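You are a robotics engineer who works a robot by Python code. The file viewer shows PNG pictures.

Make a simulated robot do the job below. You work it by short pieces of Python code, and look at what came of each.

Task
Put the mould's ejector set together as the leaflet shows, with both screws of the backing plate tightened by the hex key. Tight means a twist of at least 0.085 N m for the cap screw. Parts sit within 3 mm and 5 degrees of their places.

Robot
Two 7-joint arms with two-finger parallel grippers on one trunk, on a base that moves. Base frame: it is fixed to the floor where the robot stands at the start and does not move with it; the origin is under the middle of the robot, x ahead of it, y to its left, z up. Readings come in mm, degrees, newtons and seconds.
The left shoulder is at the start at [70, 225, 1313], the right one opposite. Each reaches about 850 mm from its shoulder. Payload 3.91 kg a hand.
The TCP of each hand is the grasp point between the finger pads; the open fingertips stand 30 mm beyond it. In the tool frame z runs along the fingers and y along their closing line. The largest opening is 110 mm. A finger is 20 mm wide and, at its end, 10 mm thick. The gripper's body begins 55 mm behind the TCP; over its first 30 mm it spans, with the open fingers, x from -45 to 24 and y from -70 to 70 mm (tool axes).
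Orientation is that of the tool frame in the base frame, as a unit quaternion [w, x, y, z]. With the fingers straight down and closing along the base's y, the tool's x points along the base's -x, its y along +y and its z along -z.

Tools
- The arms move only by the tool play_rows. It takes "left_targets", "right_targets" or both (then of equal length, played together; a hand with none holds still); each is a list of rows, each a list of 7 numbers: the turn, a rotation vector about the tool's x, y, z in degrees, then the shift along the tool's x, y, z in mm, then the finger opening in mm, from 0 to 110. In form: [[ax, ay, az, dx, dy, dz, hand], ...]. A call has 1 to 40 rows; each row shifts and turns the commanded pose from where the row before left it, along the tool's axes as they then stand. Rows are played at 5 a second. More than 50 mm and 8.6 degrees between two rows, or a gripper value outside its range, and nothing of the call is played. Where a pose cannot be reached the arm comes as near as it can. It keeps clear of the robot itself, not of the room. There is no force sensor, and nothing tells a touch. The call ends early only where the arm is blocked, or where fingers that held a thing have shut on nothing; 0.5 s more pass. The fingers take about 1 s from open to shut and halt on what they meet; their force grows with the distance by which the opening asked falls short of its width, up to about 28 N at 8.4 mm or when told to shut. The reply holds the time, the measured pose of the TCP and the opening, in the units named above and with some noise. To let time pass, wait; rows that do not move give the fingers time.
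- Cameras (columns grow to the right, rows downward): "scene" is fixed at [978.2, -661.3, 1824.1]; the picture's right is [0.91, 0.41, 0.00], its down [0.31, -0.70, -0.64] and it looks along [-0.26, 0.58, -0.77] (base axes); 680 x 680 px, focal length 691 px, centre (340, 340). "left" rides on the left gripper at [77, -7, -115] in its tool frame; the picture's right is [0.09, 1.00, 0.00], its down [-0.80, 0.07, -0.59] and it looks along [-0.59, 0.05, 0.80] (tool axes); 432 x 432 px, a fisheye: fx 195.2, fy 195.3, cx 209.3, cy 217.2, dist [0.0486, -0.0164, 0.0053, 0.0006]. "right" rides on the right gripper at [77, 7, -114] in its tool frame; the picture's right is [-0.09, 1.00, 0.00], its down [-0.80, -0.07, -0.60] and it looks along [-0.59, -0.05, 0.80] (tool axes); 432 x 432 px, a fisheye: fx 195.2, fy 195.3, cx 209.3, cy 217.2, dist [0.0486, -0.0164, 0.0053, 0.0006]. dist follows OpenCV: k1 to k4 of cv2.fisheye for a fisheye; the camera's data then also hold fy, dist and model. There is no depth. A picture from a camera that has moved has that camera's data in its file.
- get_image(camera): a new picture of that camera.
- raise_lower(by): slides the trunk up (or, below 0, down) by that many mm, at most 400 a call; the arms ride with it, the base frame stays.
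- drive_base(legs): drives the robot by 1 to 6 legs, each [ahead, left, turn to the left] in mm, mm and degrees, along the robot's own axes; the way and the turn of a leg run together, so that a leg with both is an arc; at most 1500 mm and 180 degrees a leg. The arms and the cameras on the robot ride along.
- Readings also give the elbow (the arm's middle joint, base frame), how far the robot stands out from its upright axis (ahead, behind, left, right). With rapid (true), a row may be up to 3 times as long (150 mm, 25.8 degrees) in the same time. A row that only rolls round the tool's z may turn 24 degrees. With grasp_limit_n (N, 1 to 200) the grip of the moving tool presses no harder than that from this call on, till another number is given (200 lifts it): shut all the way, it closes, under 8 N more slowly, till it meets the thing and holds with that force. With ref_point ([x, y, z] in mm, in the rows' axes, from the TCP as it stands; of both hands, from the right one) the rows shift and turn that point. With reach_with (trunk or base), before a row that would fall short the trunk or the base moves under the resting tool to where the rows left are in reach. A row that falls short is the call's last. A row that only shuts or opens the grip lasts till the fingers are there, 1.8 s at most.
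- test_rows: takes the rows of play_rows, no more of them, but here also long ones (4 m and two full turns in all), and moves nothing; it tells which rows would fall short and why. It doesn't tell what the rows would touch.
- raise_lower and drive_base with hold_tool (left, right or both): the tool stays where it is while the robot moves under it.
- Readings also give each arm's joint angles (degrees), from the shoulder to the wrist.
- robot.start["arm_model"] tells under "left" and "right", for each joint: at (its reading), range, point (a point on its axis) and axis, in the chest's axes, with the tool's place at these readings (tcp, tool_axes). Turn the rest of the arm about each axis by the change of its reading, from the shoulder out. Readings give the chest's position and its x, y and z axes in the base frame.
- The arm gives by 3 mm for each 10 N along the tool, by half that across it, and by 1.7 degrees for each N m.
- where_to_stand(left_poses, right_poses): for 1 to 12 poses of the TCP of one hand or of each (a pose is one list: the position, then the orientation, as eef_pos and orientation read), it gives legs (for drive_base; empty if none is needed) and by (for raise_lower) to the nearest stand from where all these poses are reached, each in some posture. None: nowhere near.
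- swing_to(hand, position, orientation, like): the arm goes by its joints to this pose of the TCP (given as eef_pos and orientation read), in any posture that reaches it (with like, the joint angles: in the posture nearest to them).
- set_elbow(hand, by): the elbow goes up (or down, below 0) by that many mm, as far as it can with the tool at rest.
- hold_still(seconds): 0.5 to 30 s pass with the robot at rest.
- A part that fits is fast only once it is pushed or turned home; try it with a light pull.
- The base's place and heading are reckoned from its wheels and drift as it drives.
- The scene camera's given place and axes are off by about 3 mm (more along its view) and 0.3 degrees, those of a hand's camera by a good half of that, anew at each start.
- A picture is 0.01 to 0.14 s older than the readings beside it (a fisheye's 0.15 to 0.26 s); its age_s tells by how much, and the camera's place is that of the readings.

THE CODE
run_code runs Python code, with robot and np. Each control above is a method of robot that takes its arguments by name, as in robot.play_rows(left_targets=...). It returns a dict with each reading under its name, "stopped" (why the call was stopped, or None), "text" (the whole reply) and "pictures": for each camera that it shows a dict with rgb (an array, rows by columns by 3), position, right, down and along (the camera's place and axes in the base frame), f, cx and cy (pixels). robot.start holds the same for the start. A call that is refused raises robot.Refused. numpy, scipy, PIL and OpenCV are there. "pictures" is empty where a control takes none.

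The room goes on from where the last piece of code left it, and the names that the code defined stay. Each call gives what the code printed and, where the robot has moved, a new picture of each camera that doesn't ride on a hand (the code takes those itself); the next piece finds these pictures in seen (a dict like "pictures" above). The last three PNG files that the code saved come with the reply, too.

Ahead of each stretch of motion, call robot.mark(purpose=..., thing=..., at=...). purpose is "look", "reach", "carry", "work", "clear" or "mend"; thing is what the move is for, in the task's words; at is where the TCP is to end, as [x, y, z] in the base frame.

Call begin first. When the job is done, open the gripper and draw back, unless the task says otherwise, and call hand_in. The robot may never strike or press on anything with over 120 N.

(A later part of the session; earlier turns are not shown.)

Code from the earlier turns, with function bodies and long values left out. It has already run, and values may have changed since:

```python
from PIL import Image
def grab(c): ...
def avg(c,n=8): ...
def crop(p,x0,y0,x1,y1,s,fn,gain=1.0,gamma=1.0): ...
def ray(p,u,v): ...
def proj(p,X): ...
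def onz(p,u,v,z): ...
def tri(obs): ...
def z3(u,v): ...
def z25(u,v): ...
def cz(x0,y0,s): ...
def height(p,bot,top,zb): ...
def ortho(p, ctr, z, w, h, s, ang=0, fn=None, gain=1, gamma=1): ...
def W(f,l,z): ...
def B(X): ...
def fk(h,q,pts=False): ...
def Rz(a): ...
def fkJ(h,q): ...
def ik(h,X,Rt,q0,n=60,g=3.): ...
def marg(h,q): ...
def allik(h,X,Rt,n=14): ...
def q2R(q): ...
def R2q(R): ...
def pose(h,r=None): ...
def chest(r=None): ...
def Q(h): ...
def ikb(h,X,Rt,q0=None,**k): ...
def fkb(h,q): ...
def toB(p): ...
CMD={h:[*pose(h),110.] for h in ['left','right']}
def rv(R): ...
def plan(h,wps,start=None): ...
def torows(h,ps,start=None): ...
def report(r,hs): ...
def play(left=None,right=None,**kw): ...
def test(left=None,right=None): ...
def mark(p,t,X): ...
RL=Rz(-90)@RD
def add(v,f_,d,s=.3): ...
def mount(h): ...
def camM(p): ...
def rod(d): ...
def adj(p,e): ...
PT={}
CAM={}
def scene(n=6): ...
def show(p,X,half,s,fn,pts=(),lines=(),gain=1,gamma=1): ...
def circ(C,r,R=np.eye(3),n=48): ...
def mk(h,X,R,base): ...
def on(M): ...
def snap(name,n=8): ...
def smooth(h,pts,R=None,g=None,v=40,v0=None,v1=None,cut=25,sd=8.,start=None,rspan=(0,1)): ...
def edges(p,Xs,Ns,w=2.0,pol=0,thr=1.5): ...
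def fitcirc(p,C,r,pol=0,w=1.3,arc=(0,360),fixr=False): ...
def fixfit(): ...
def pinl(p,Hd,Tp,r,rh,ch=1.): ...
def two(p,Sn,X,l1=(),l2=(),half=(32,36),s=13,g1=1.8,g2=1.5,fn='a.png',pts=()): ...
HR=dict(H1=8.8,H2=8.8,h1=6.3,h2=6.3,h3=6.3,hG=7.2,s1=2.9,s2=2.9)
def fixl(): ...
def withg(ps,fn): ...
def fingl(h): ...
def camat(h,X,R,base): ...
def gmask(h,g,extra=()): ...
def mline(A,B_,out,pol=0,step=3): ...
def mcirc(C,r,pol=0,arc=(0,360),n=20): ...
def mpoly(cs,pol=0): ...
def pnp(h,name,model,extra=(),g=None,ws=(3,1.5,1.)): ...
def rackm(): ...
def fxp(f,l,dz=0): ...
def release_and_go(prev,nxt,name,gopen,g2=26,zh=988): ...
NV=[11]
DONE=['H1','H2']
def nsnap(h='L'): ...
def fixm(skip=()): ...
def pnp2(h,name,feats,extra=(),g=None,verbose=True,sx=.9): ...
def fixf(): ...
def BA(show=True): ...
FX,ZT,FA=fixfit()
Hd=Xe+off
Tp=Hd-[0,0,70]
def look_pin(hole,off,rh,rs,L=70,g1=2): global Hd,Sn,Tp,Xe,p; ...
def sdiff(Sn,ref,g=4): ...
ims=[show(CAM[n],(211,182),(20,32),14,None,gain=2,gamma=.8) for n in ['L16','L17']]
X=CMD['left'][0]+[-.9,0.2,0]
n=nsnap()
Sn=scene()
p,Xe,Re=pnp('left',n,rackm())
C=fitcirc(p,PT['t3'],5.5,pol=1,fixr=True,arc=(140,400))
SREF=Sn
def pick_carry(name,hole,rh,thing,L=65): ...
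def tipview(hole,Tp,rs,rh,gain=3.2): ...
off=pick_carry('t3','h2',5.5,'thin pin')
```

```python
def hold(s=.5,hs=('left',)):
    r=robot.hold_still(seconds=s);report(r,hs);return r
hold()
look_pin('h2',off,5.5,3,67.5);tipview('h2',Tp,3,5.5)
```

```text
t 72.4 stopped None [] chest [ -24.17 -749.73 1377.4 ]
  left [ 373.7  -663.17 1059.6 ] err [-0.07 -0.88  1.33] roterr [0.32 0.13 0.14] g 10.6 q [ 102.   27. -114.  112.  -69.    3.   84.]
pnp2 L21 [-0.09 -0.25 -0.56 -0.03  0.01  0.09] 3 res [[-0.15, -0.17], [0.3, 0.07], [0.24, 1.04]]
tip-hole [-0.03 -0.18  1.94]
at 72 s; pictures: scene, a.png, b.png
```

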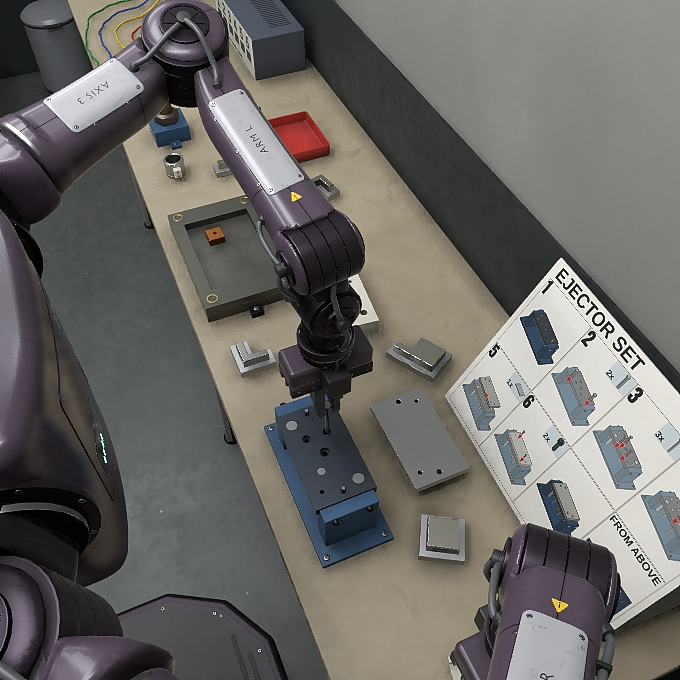

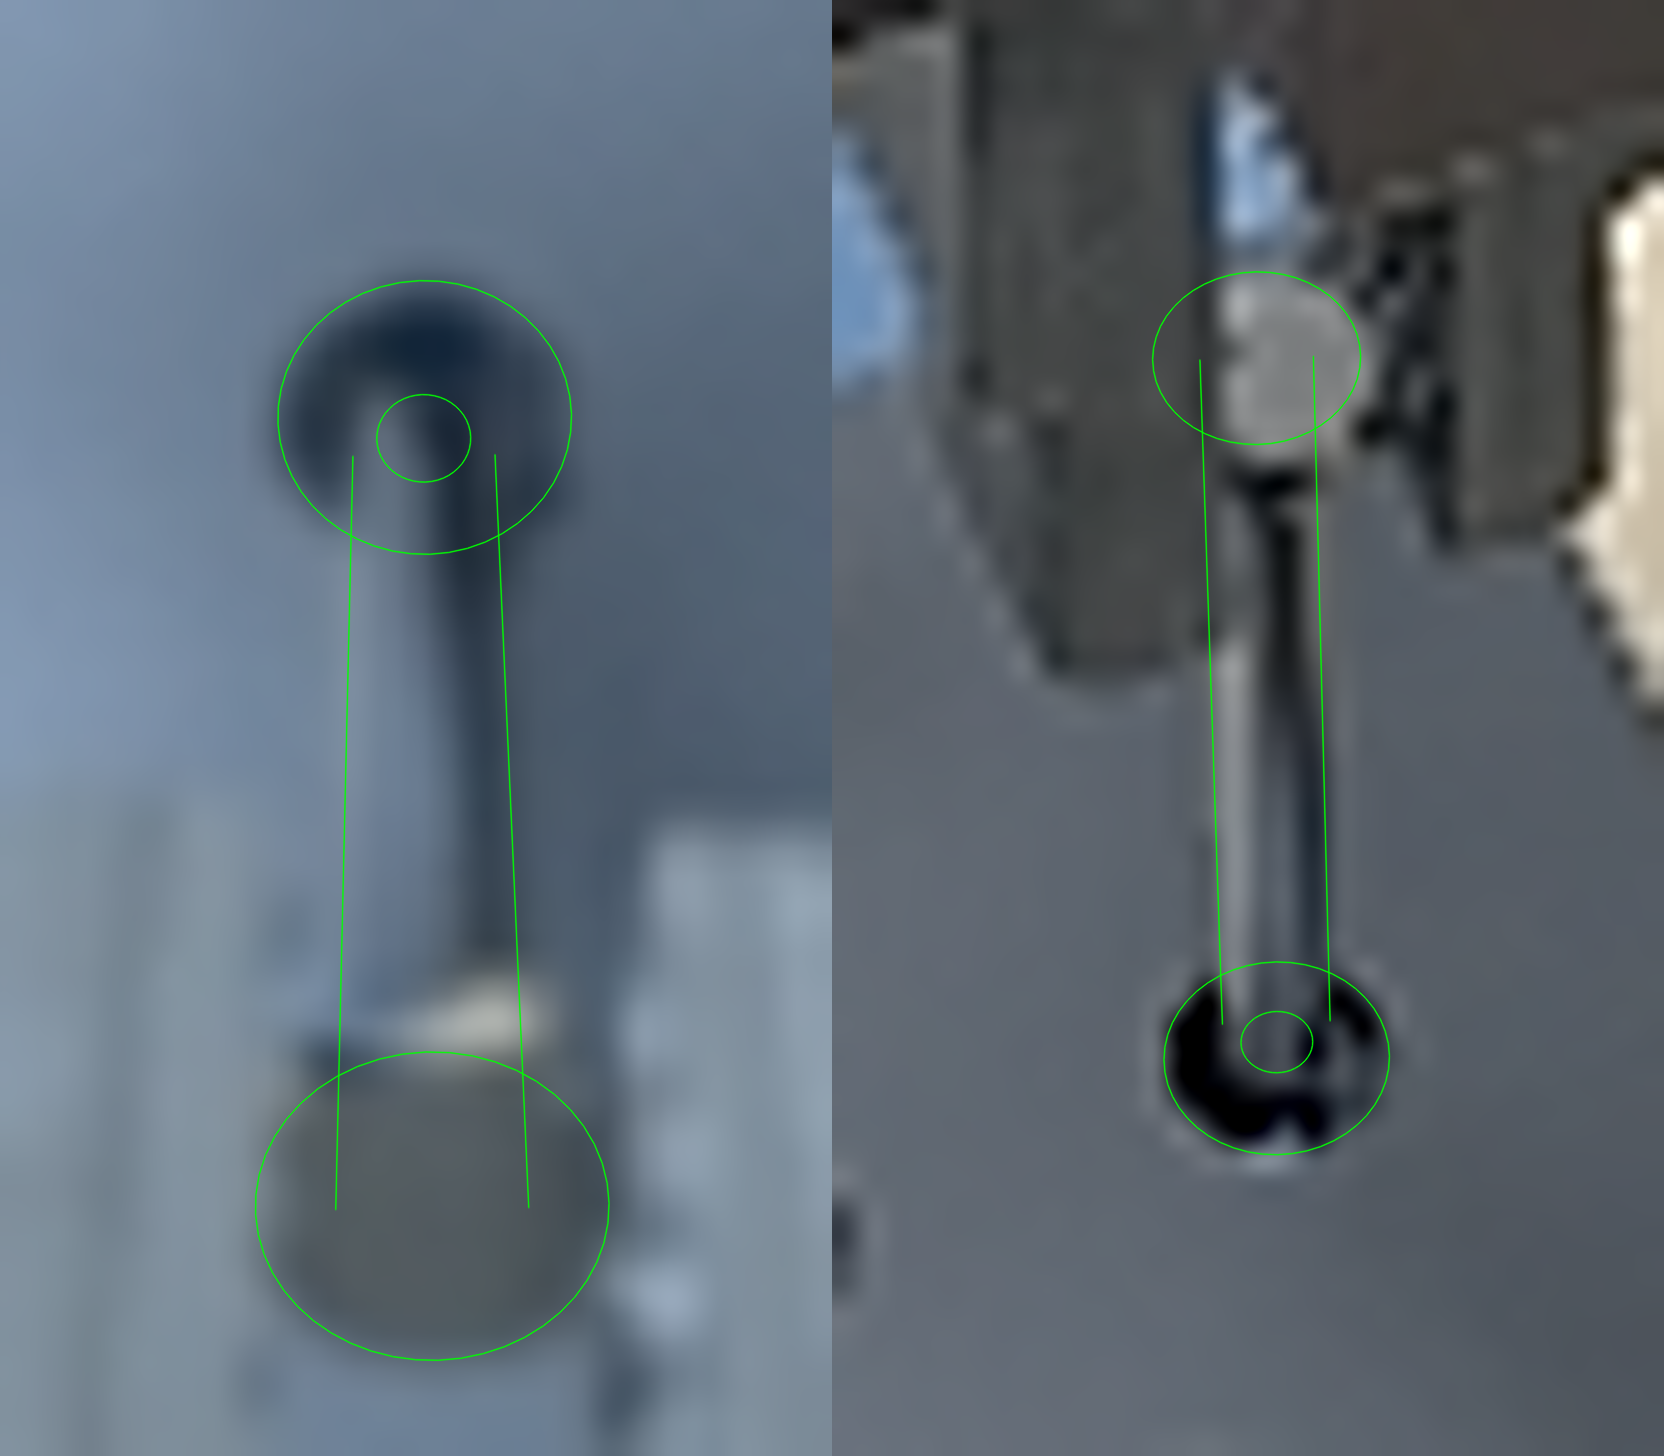

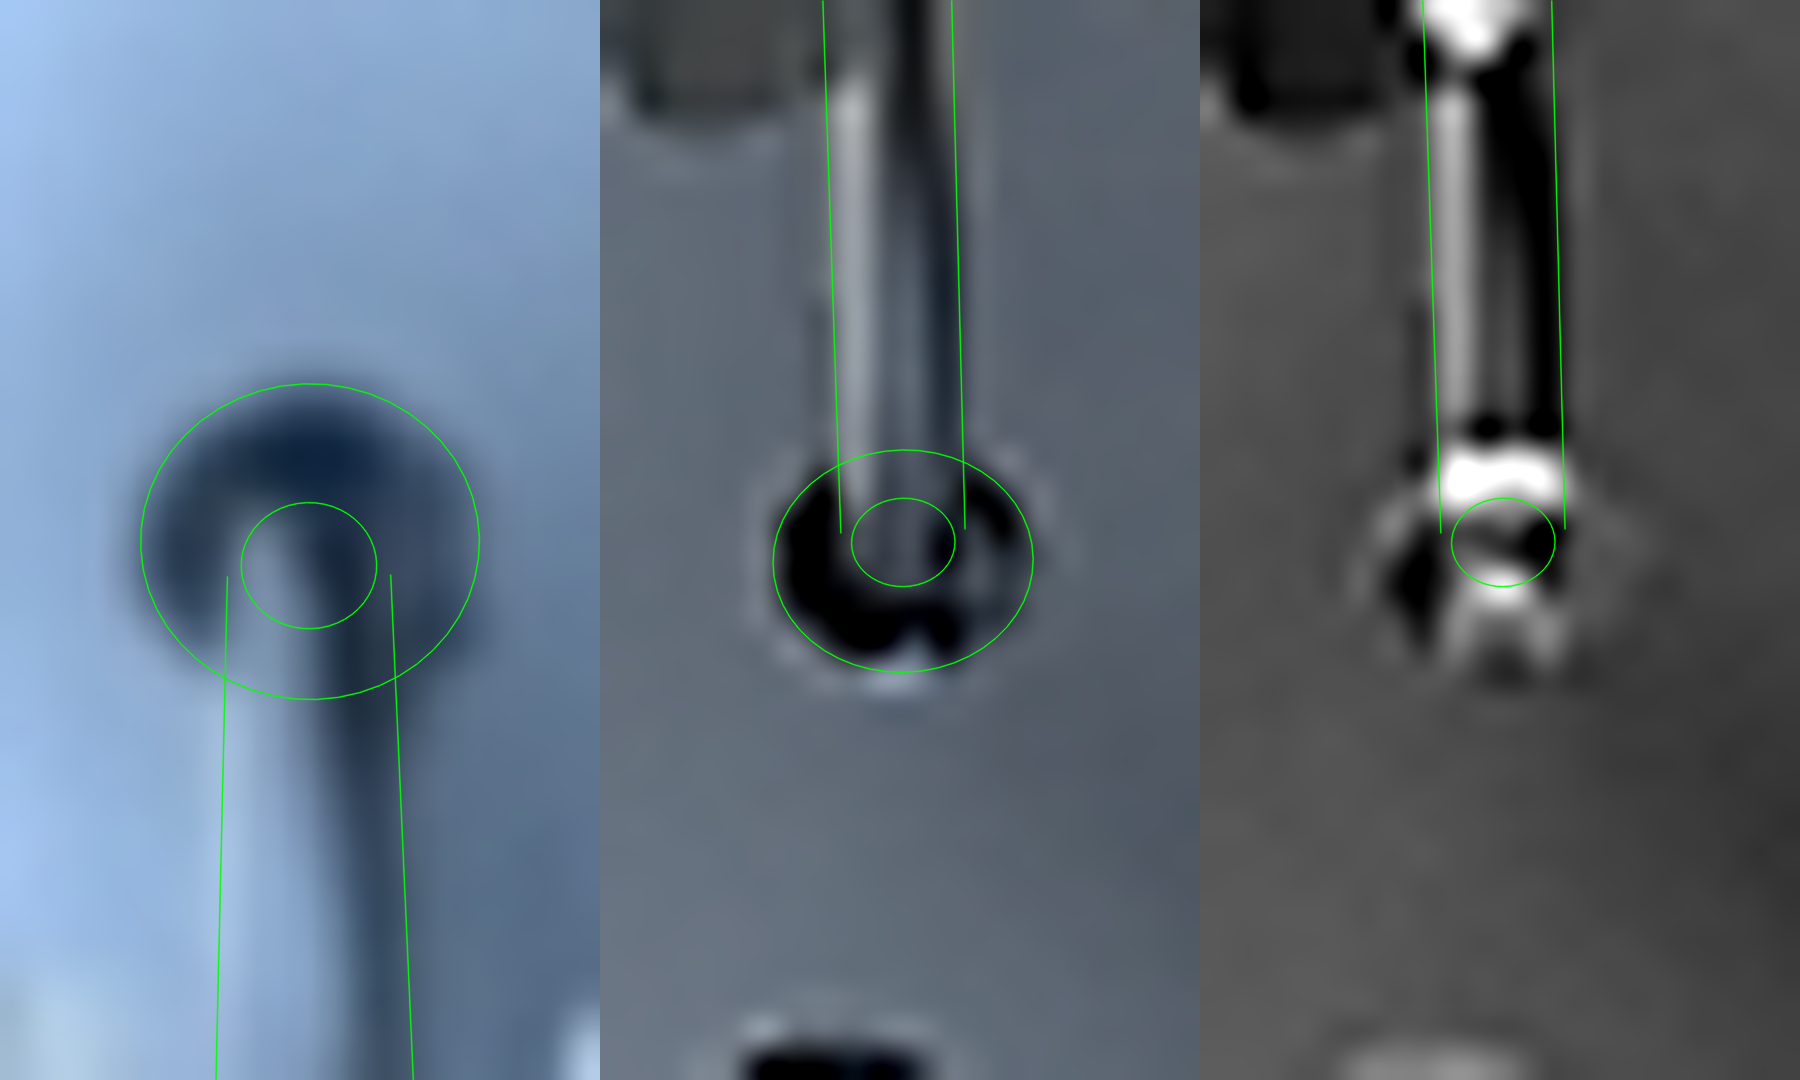

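```python
def headpos(h,rh,zt=23):
    p=camat(h,np.zeros(3),RL,avg(h,4));return fitcirc(p,np.array([.4,1.,-zt]),rh,pol=0,w=3,fixr=True,arc=(30,150))[0]
def insert(d,rh):
    X=CMD['left'][0]+[d[0],d[1],0];a=avg('left',4);z0=pose('left')[0][2]-X[2]
    play(left=plan('left',[(X-[0,0,2],None,None,2.2),(X-[0,0,12],None,None,2.5)]))
    b_=avg('left',4)
    Image.fromarray(np.hstack([show(q,(211,182),(20,32),12,None,gain=2,gamma=.8) for q in (a,b_)])).save('b.png')
    return pose('left')[0][2]-CMD['left'][0][2]
print(insert((.1,.1),5.5))
```

```text
t 73.7 stopped None ["left joints allow a turn about the tool's z of: [270.0, -90.0]"] chest [ -24.24 -749.66 1377.4 ]
  left [ 374.44 -664.12 1046.4 ] err [ 0.57 -1.93  0.13] roterr [0.21 0.08 0.14] g 10.6 q [ 101.   26. -115.  112.  -68.    2.   83.]
0.1294915948687958
at 74 s; pictures: scene, b.png
```

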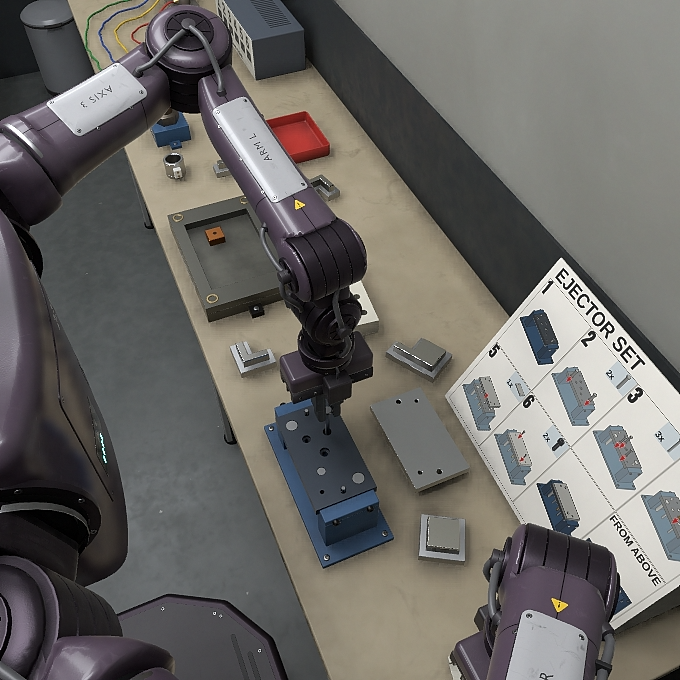

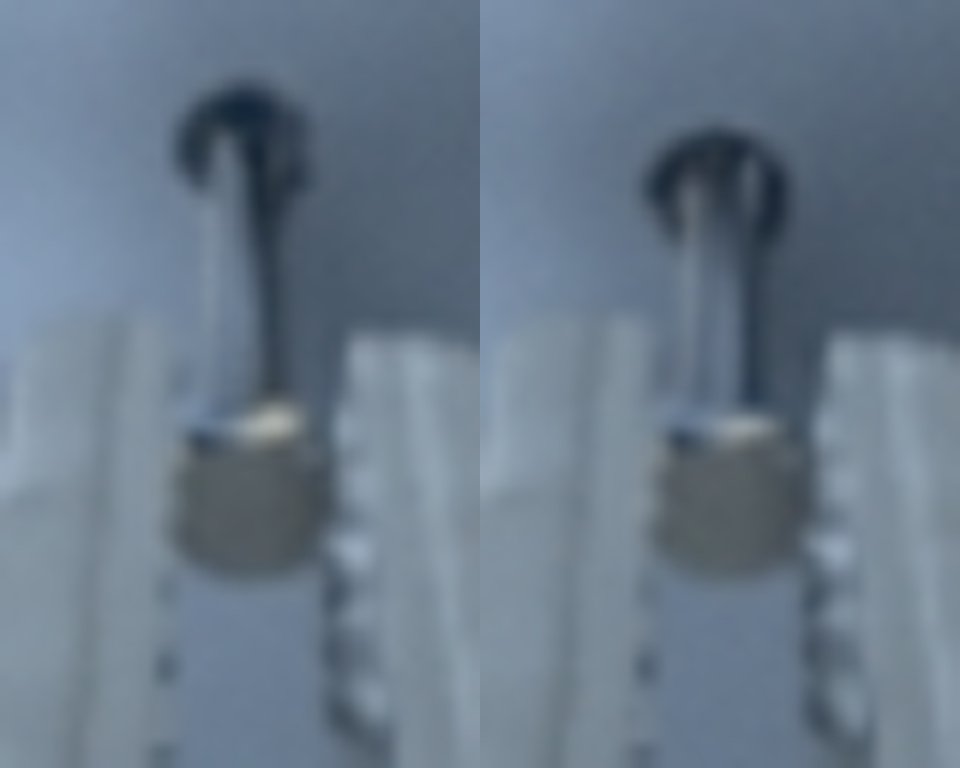

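```python
def finish():
    X=CMD['left'][0]
    play(left=plan('left',[((X[0],X[1],1001),None,None,8),((X[0],X[1],998),None,None,3)]))
    assert abs(pose('left')[0][2]-998)<2.8
finish()
r=release_and_go('thin pin','thin pin','t4',17)
DONE.append('h2')
n=nsnap();SREF=scene();show(SREF,FX['c'],60,6,'s.png',gamma=.7)
off=pick_carry('t4','h1',5.5,'thin pin',66)
hold()
look_pin('h1',off,5.5,3,67.5);tipview('h1',Tp,3,5.5)
```

```text
t 75.4 stopped None ["left joints allow a turn about the tool's z of: [260.0, -100.0]"] chest [ -24.35 -747.18 1377.4 ]
  left [ 374.92 -662.72  998.1 ] err [ 1.05 -0.53  0.1 ] roterr [0.   0.   0.14] g 10.6 q [  96.   25. -119.  108.  -63.   -3.   81.]
t 76.3 stopped None ["left joints allow a turn about the tool's z of: [260.0, -100.0]"] chest [ -24.29 -747.39 1377.3 ]
  left [ 375.62 -662.75  998.1 ] err [ 1.76 -0.56  0.1 ] roterr [ 0.11  0.04 -0.01] g 17.1 q [  96.   25. -119.  107.  -63.   -3.   81.]
t 80.3 stopped None ["left joints allow a turn about the tool's z of: [200.0, -180.0]"] chest [ -23.48 -745.02 1376.9 ]
  left [ 556.11 -311.42  987.8 ] err [ 2.88 -1.86 -0.2 ] roterr [0.11 0.04 0.14] g 25.7 q [  90.   40. -124.   48.  -62.   22.   14.]
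s.png cz (264, 390, 6)
pnp L22 [ 2.68  0.17 -0.21 -0.01 -0.01  0.04] 92 rms 0.15
corr [ -1.82   0.2  -38.18] (np.float64(5.5035386179697605), np.int64(39), np.float64(0.26618624016061393))
t 82.7 stopped None ["left joints allow a turn about the tool's z of: [200.0, -180.0]"] chest [ -23.2  -745.03 1376.9 ]
  left [ 553.38 -309.05  972.3 ] err [ 1.96  0.31 -0.2 ] roterr [ 0.07  0.15 -0.01] g 10.7 q [  87.   40. -124.   47.  -61.   22.   14.]
pnp L23 [ 0.95  0.82  0.26  0.02 -0.01  0.04] 68 rms 0.15
pin in hand [  0.71  -0.35 -23.15] (np.float64(5.4995617359532245), np.int64(33), np.float64(0.24938558959022736))
t 88.0 stopped None ["left joints allow a turn about the tool's z of: [270.0, -80.0]"] chest [ -24.11 -748.32 1376.6 ]
  left [ 342.64 -662.98 1057.6 ] err [ 0.87 -0.85 -2.08] roterr [ 0.21  0.08 -0.01] g 10.7 q [ 102.   28. -114.  119.  -70.    1.   88.]
t 88.5 stopped None [] chest [ -24.04 -748.39 1376.6 ]
  left [ 342.71 -663.06 1057.6 ] err [ 0.94 -0.93 -2.08] roterr [-0.02  0.36  0.14] g 10.7 q [ 102.   28. -114.  119.  -70.    1.   88.]
pnp2 L24 [ 0.01  0.68 -1.79  0.01  0.02  0.04] 3 res [[-0.1, -0.09], [0.73, 0.29], [-0.0, -0.05]]
tip-hole [ 0.42 -0.88  1.71]
at 89 s; pictures: scene, s.png, a.png, b.png
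```

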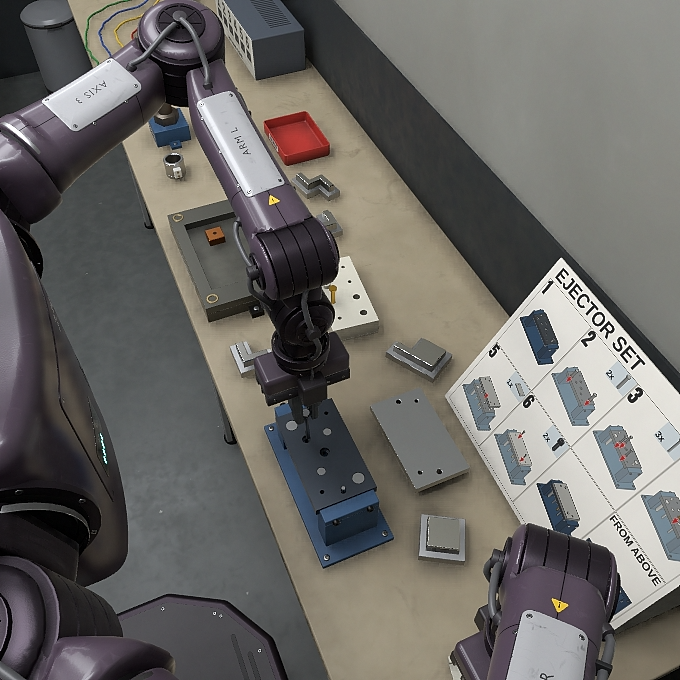

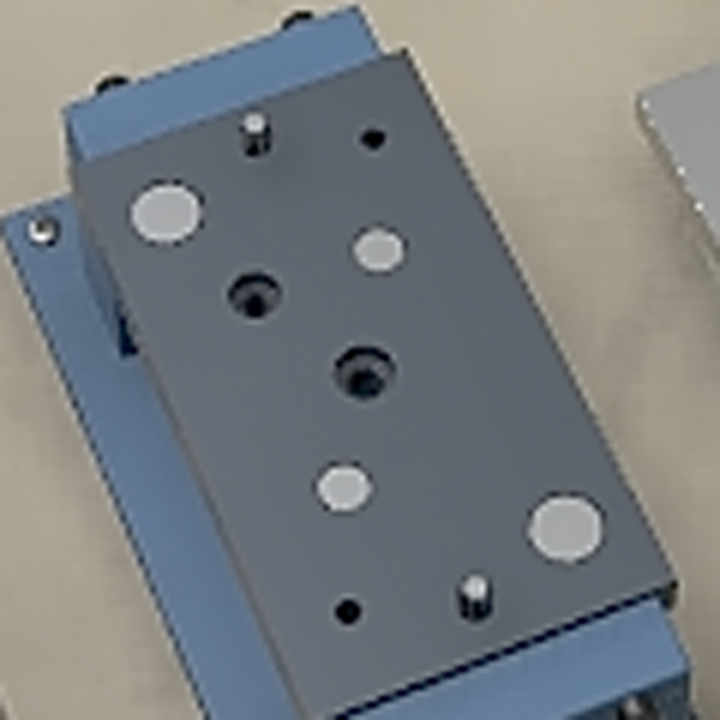

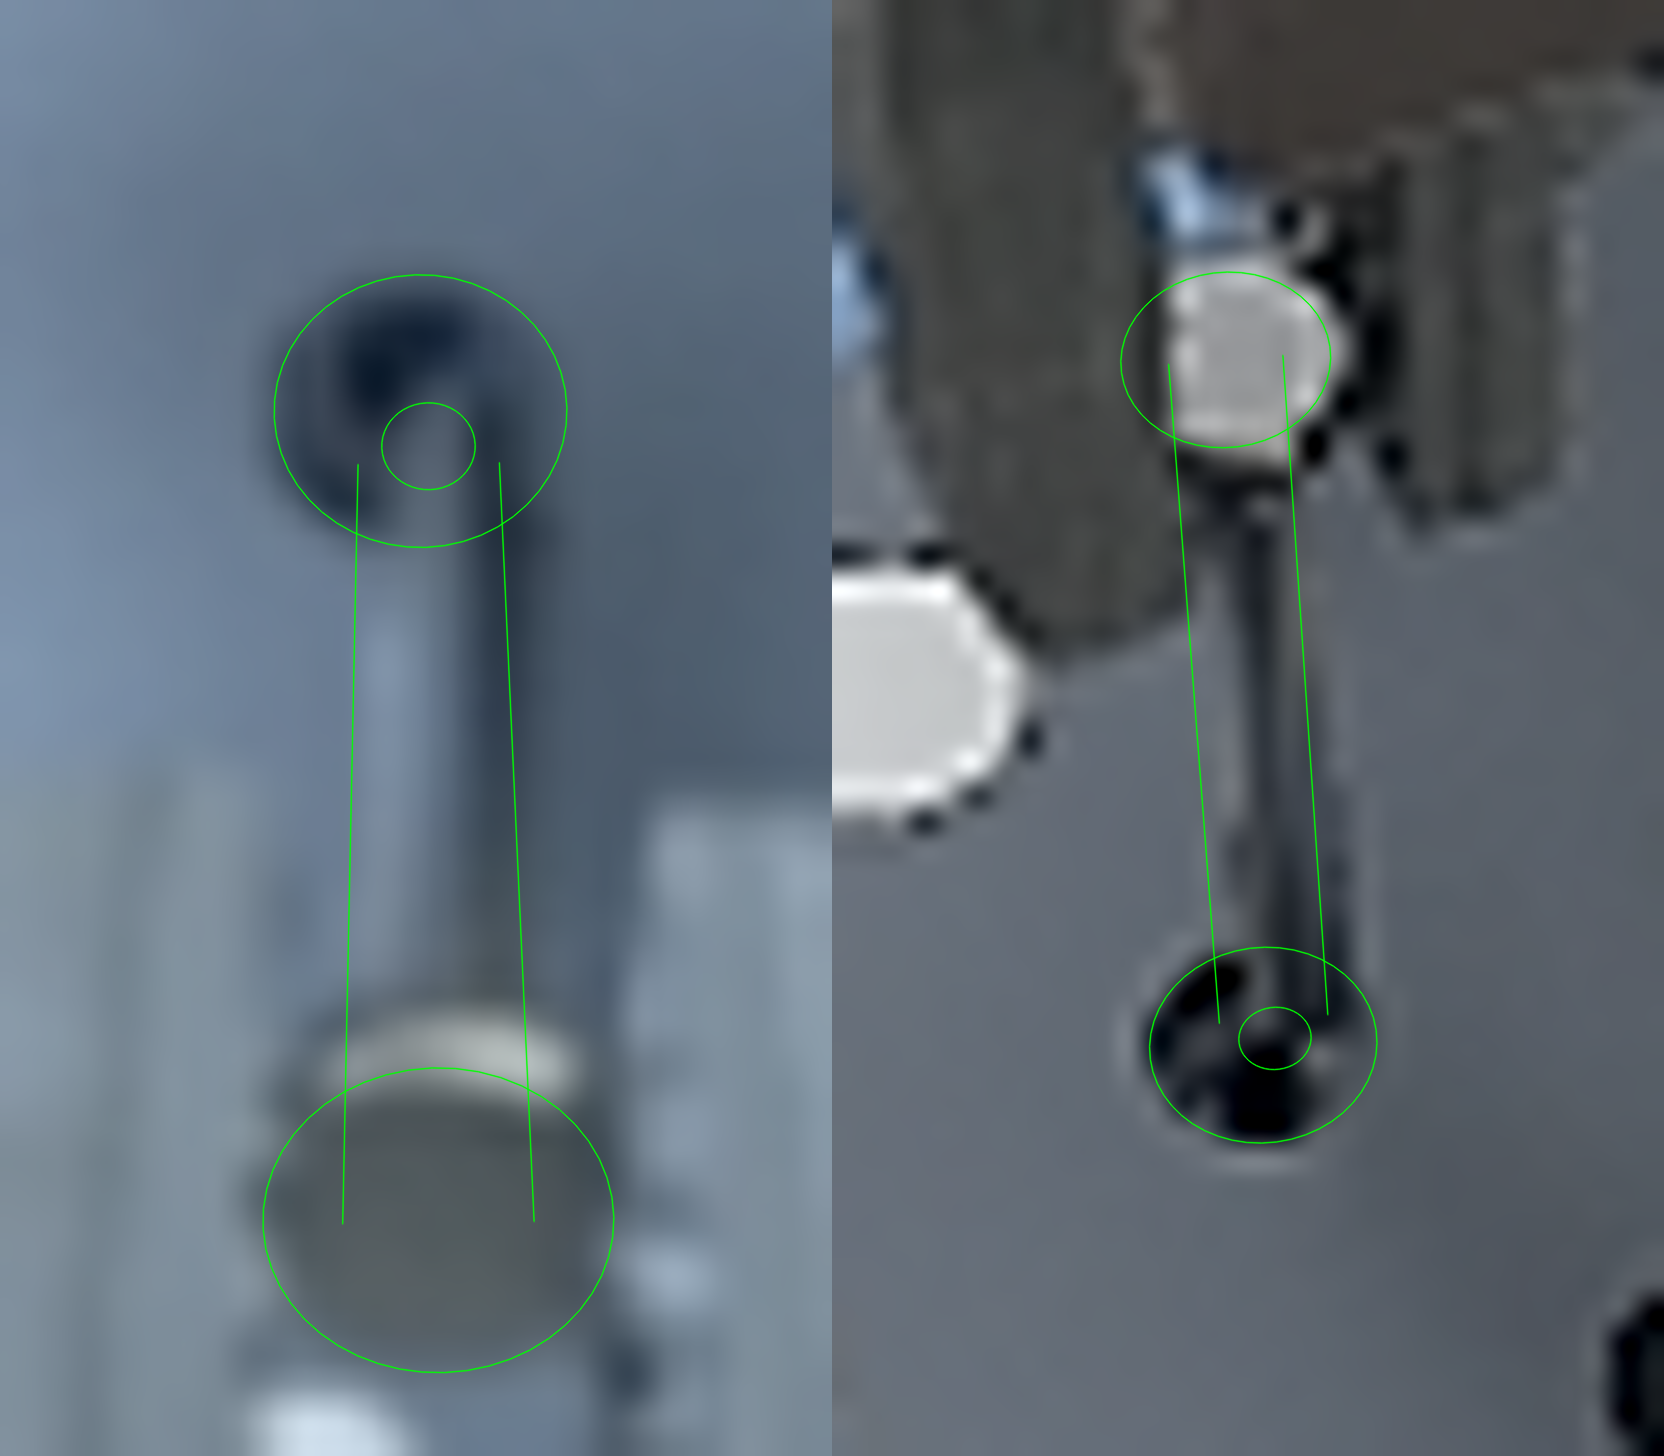

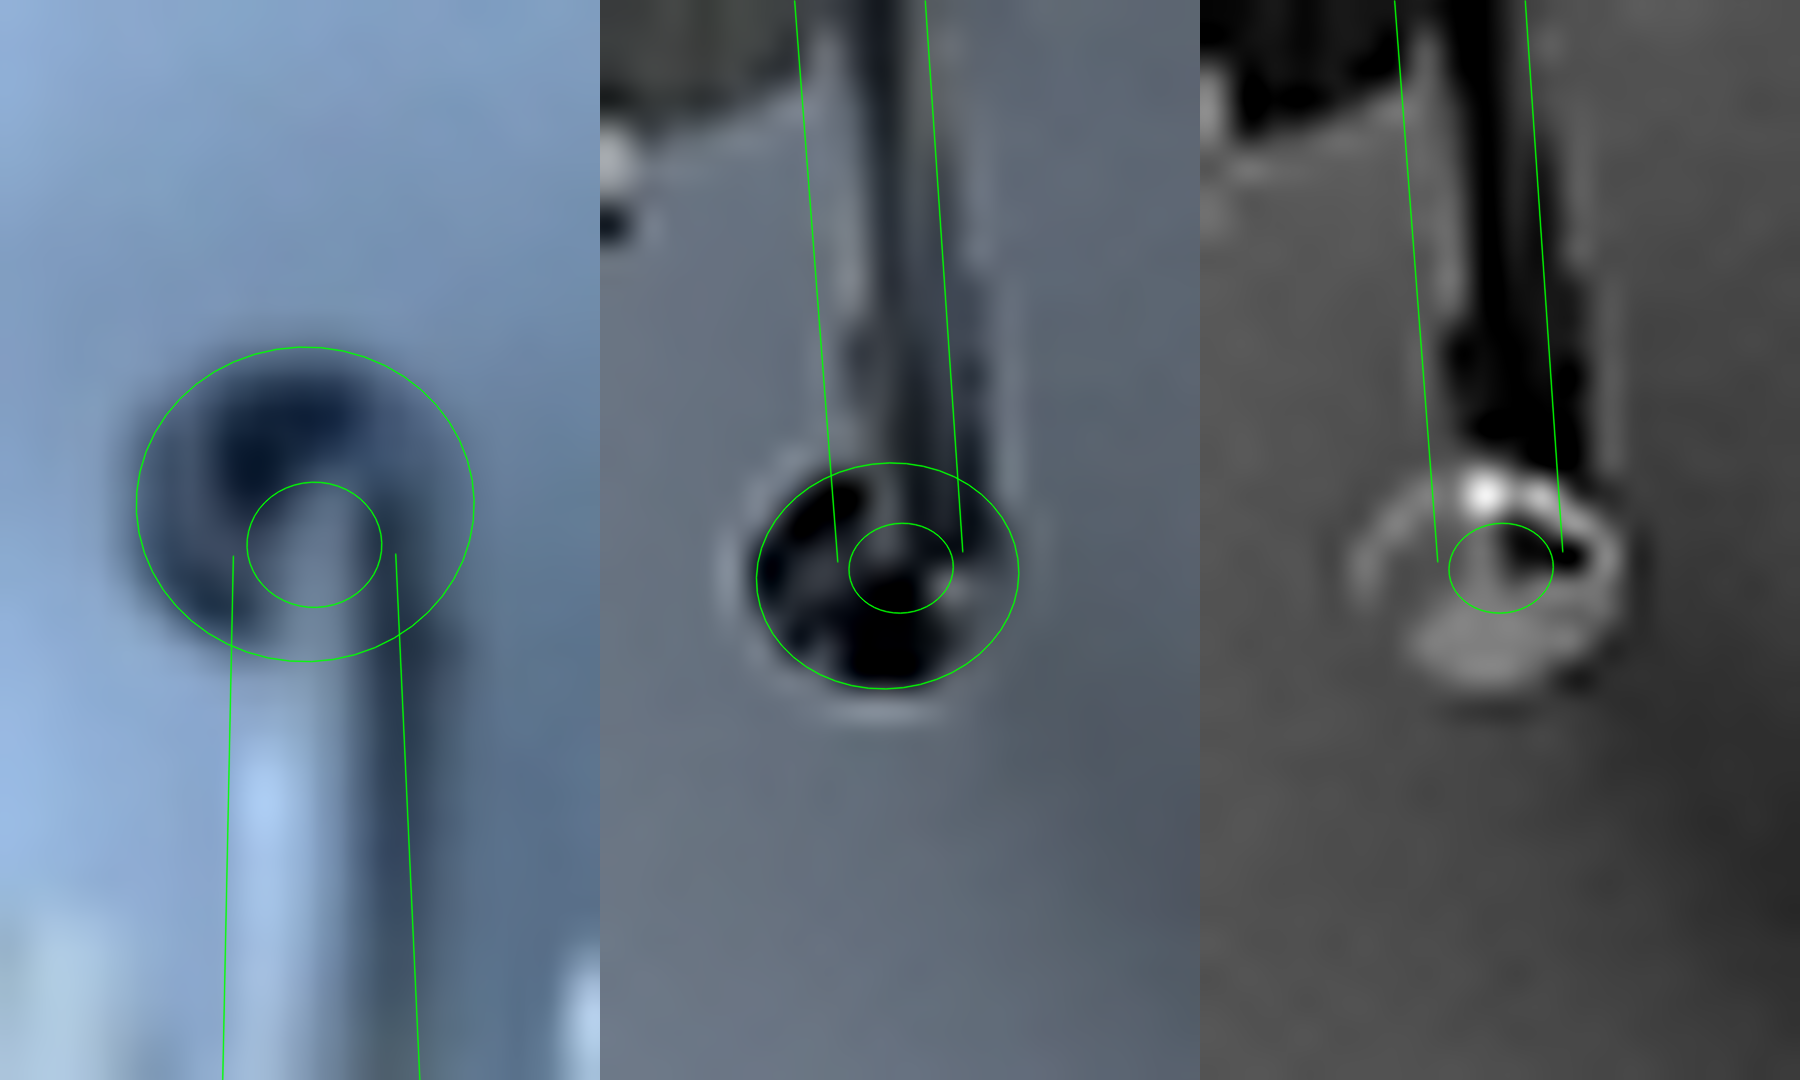

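```python
def insert(d,rh):
    X=CMD['left'][0]+[d[0],d[1],0];a=avg('left',4)
    play(left=plan('left',[(X-[0,0,1],None,None,1.5),(X-[0,0,12],None,None,2.2)]))
    b_=avg('left',4)
    Image.fromarray(np.hstack([show(q,(211,182),(20,32),12,None,gain=2,gamma=.8) for q in (a,b_)])).save('b.png')
    return pose('left')[0][2]-CMD['left'][0][2]
print(insert((-2.3,-.5),5.5))
```

```text
t 90.3 stopped None ["left joints allow a turn about the tool's z of: [270.0, -80.0]"] chest [ -26.11 -748.66 1377.8 ]
  left [ 341.45 -664.35 1051.  ] err [ 1.99 -1.72  3.32] roterr [-0.07 -0.15 -0.01] g 10.8 q [ 102.   28. -115.  119.  -68.   -0.   89.]
3.324973865407401
at 90 s; pictures: scene, b.png
```

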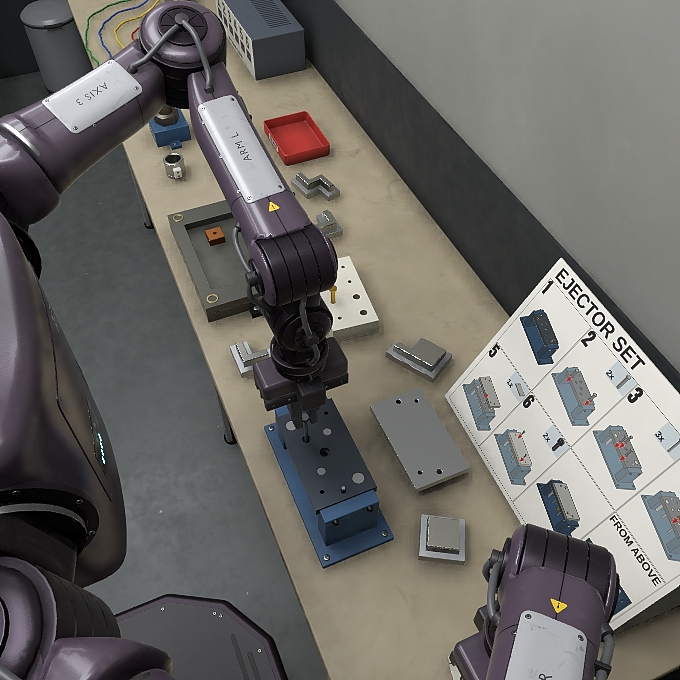

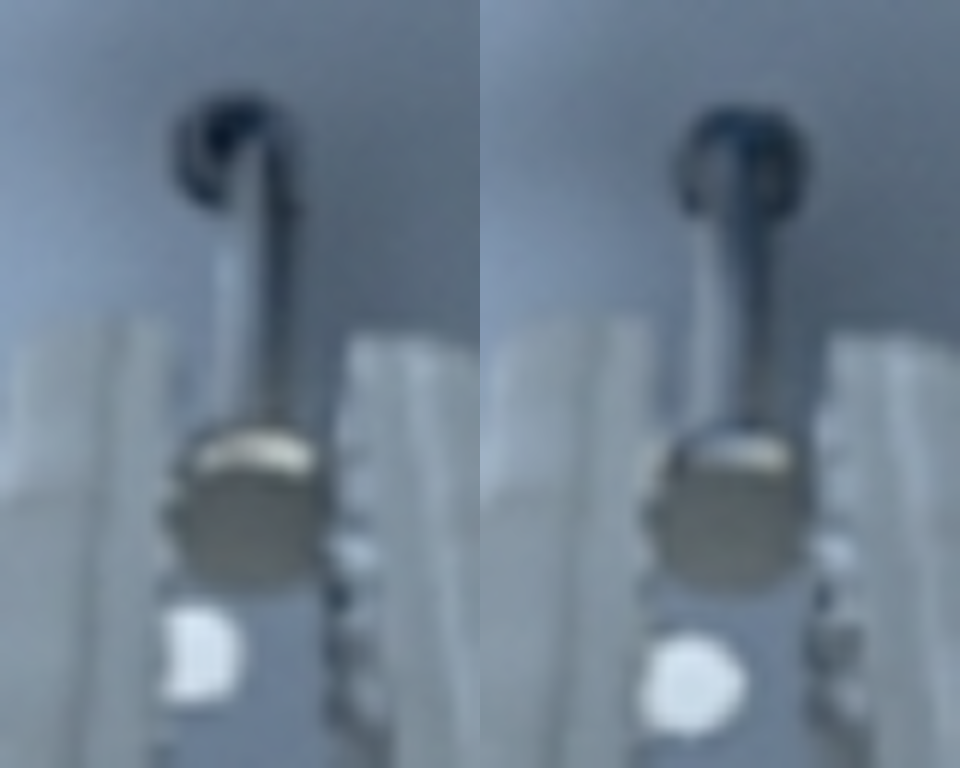

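```python
look_pin('h1',off,5.5,3,67.5);tipview('h1',FX['h1']-[0,0,4.5],3,5.5)
ims=[show(CAM[n],FX[h],(12,14),18,None,[],[circ(FX[h]-[0,0,4.5],3.2)],gain=3.2) for n,h in [('L14','h3'),('L15','h3'),('L17','h3'),('L25','h1')]]
Image.fromarray(np.hstack(ims)).save('c.png')
```

```text
pnp2 L25 [ 0.86 -0.89  0.51 -0.02 -0.02  0.01] 3 res [[0.03, -0.05], [0.02, 0.18], [-0.06, 0.15]]
tip-hole [-1.03 -2.94 -7.99]
at 90 s; pictures: a.png, b.png, c.png
```

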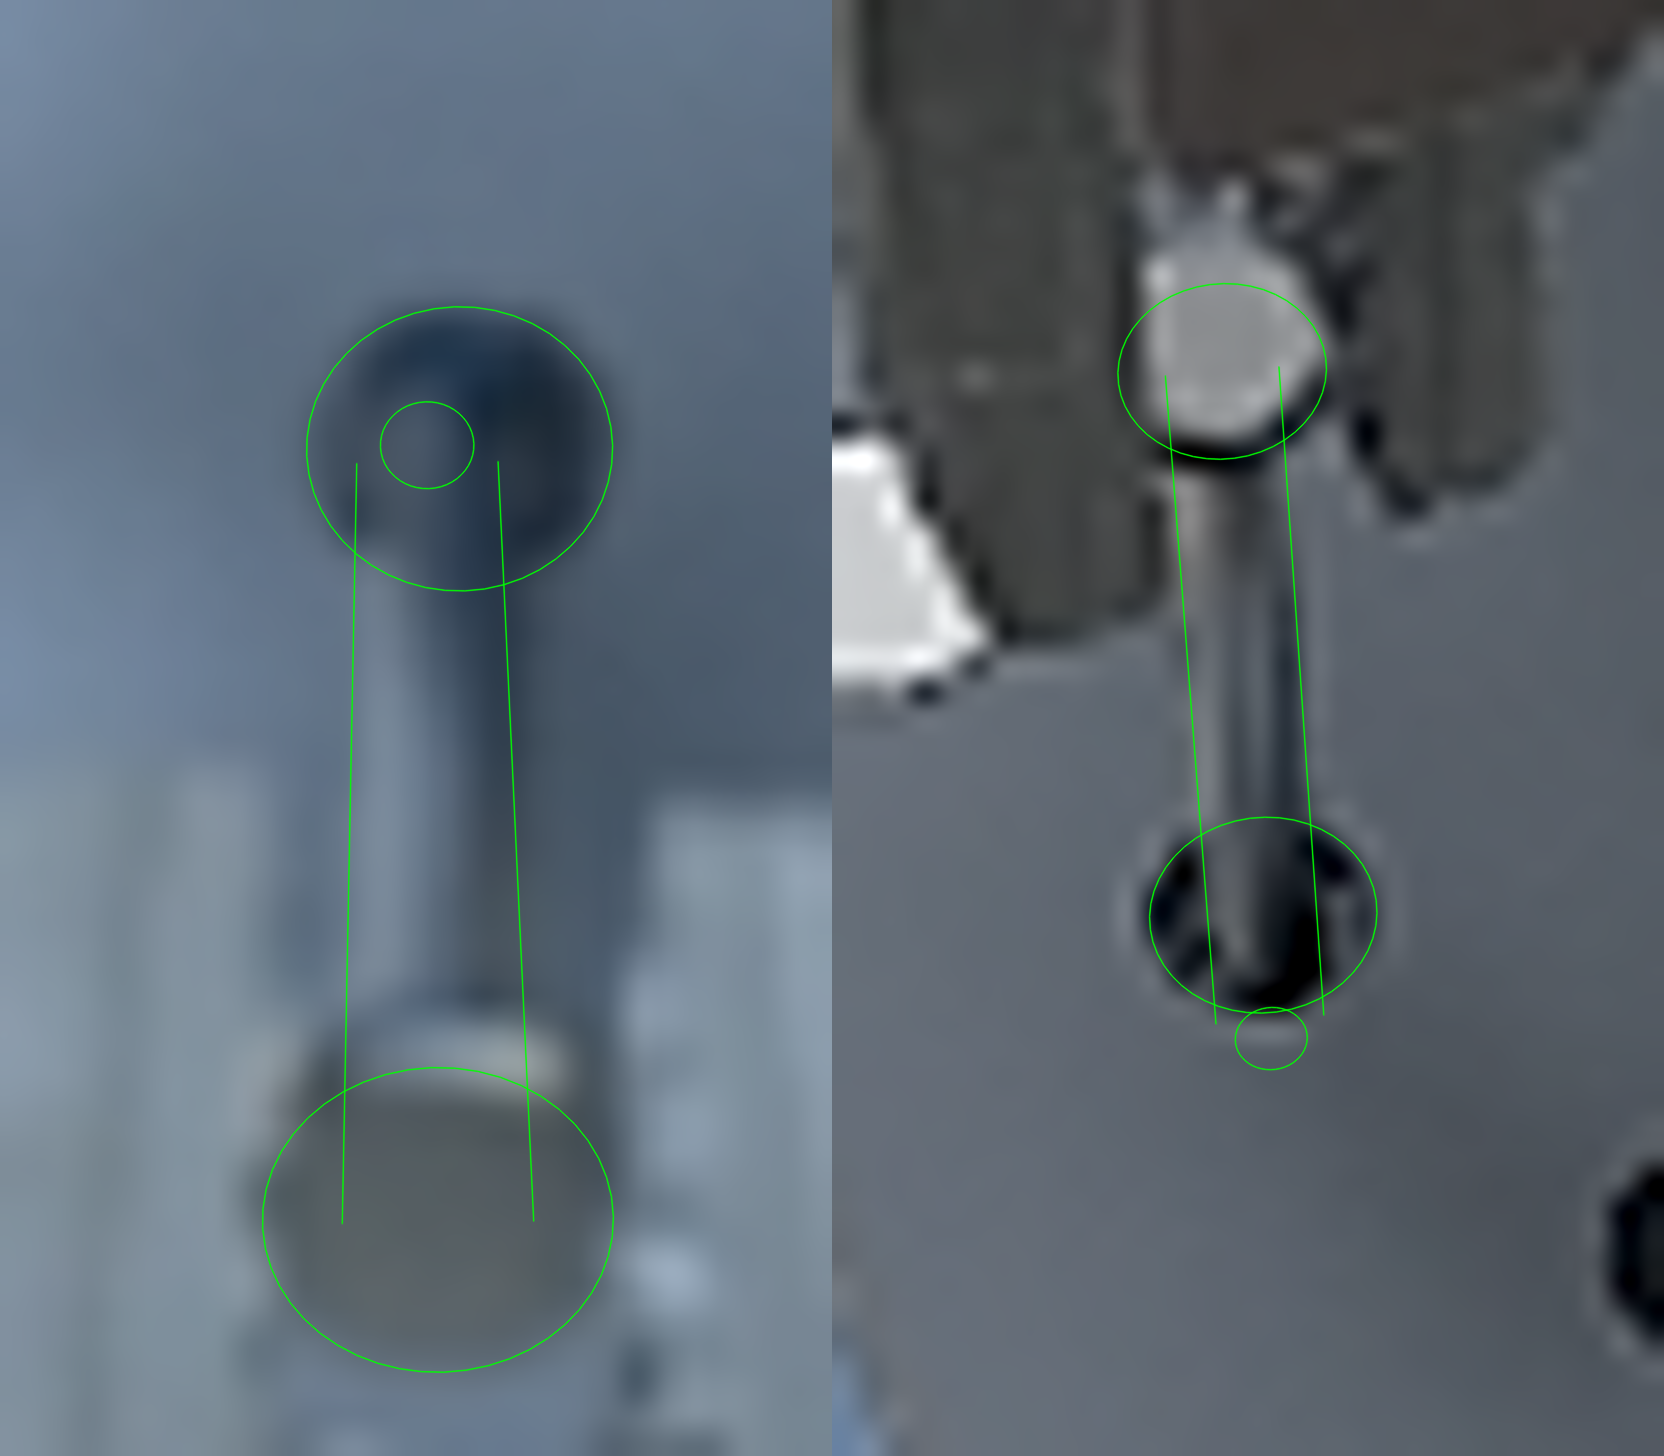

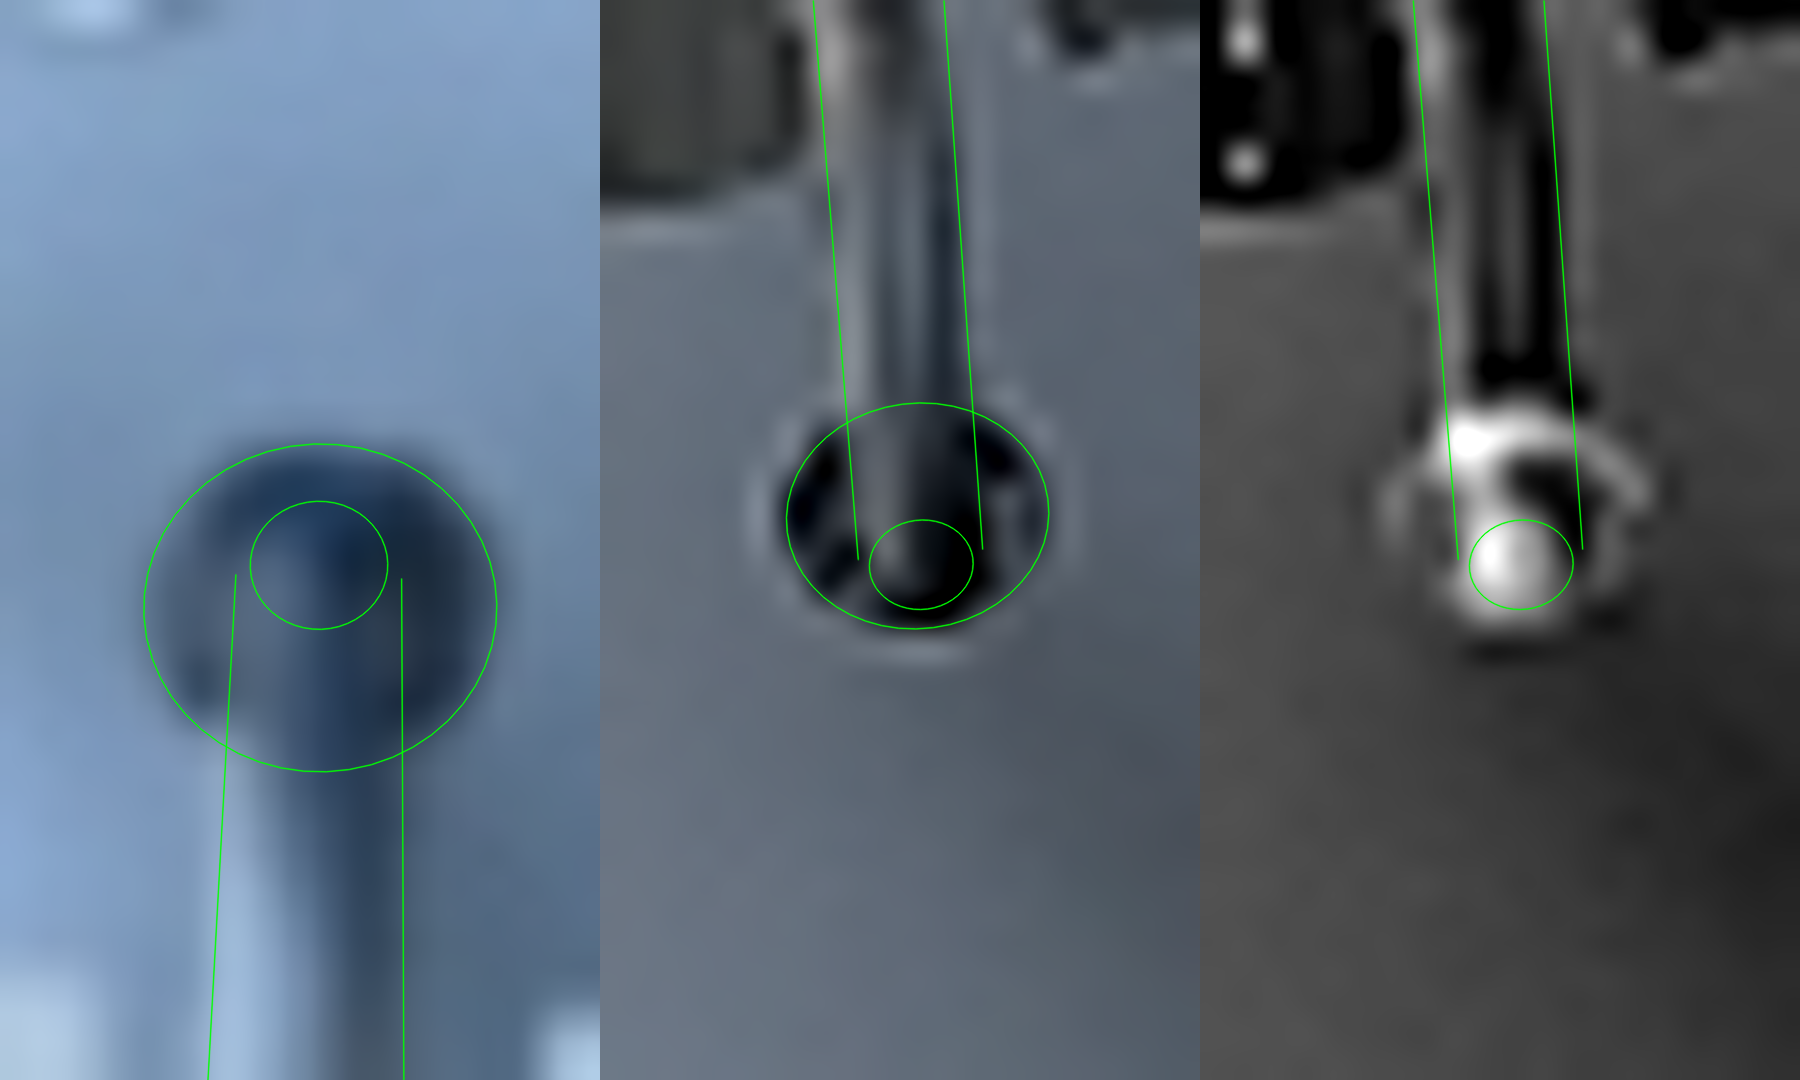

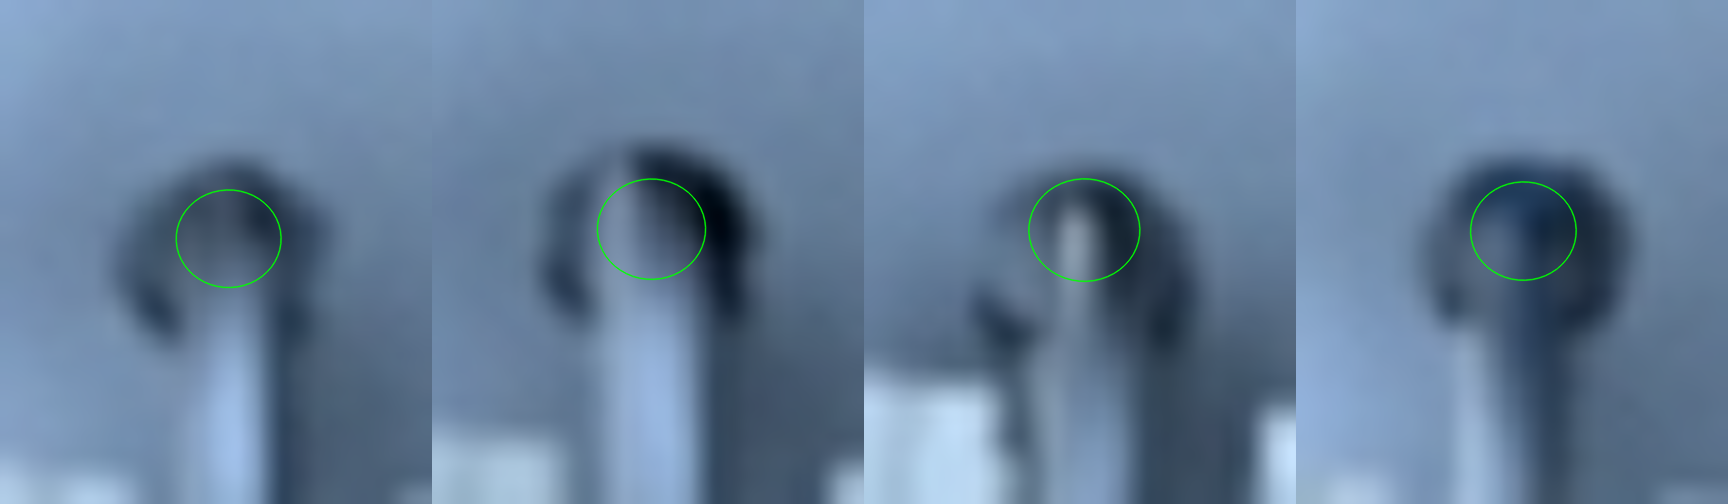

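```python
X=CMD['left'][0].copy()
r=play(left=plan('left',[(X+[0,.3,3],None,None,1.6),(X+[.2,1.2,3],None,None,.5),(X+[.4,1.5,-2],None,None,1.3)]))
hold()
look_pin('h1',off,5.5,3,67.5);tipview('h1',FX['h1']-[0,0,4.5],3,5.5)
```

```text
t 92.1 stopped None ["left joints allow a turn about the tool's z of: [270.0, -90.0]"] chest [ -25.51 -747.84 1378.  ]
  left [ 341.14 -661.51 1045.7 ] err [ 1.28 -0.38  0.02] roterr [-0.04  0.11 -0.01] g 10.7 q [ 101.   28. -115.  119.  -68.   -1.   88.]
t 92.6 stopped None [] chest [ -25.51 -747.98 1378.  ]
  left [ 341.42 -661.52 1045.8 ] err [ 1.56 -0.39  0.12] roterr [-0.04  0.11 -0.01] g 10.7 q [ 101.   28. -115.  119.  -68.   -1.   88.]
pnp2 L26 [ 0.18 -0.03 -1.16 -0.01  0.01  0.  ] 3 res [[-0.1, -0.0], [0.44, 0.07], [0.05, -0.09]]
tip-hole [ -1.31  -0.59 -11.66]
at 93 s; pictures: scene, a.png, b.png
```

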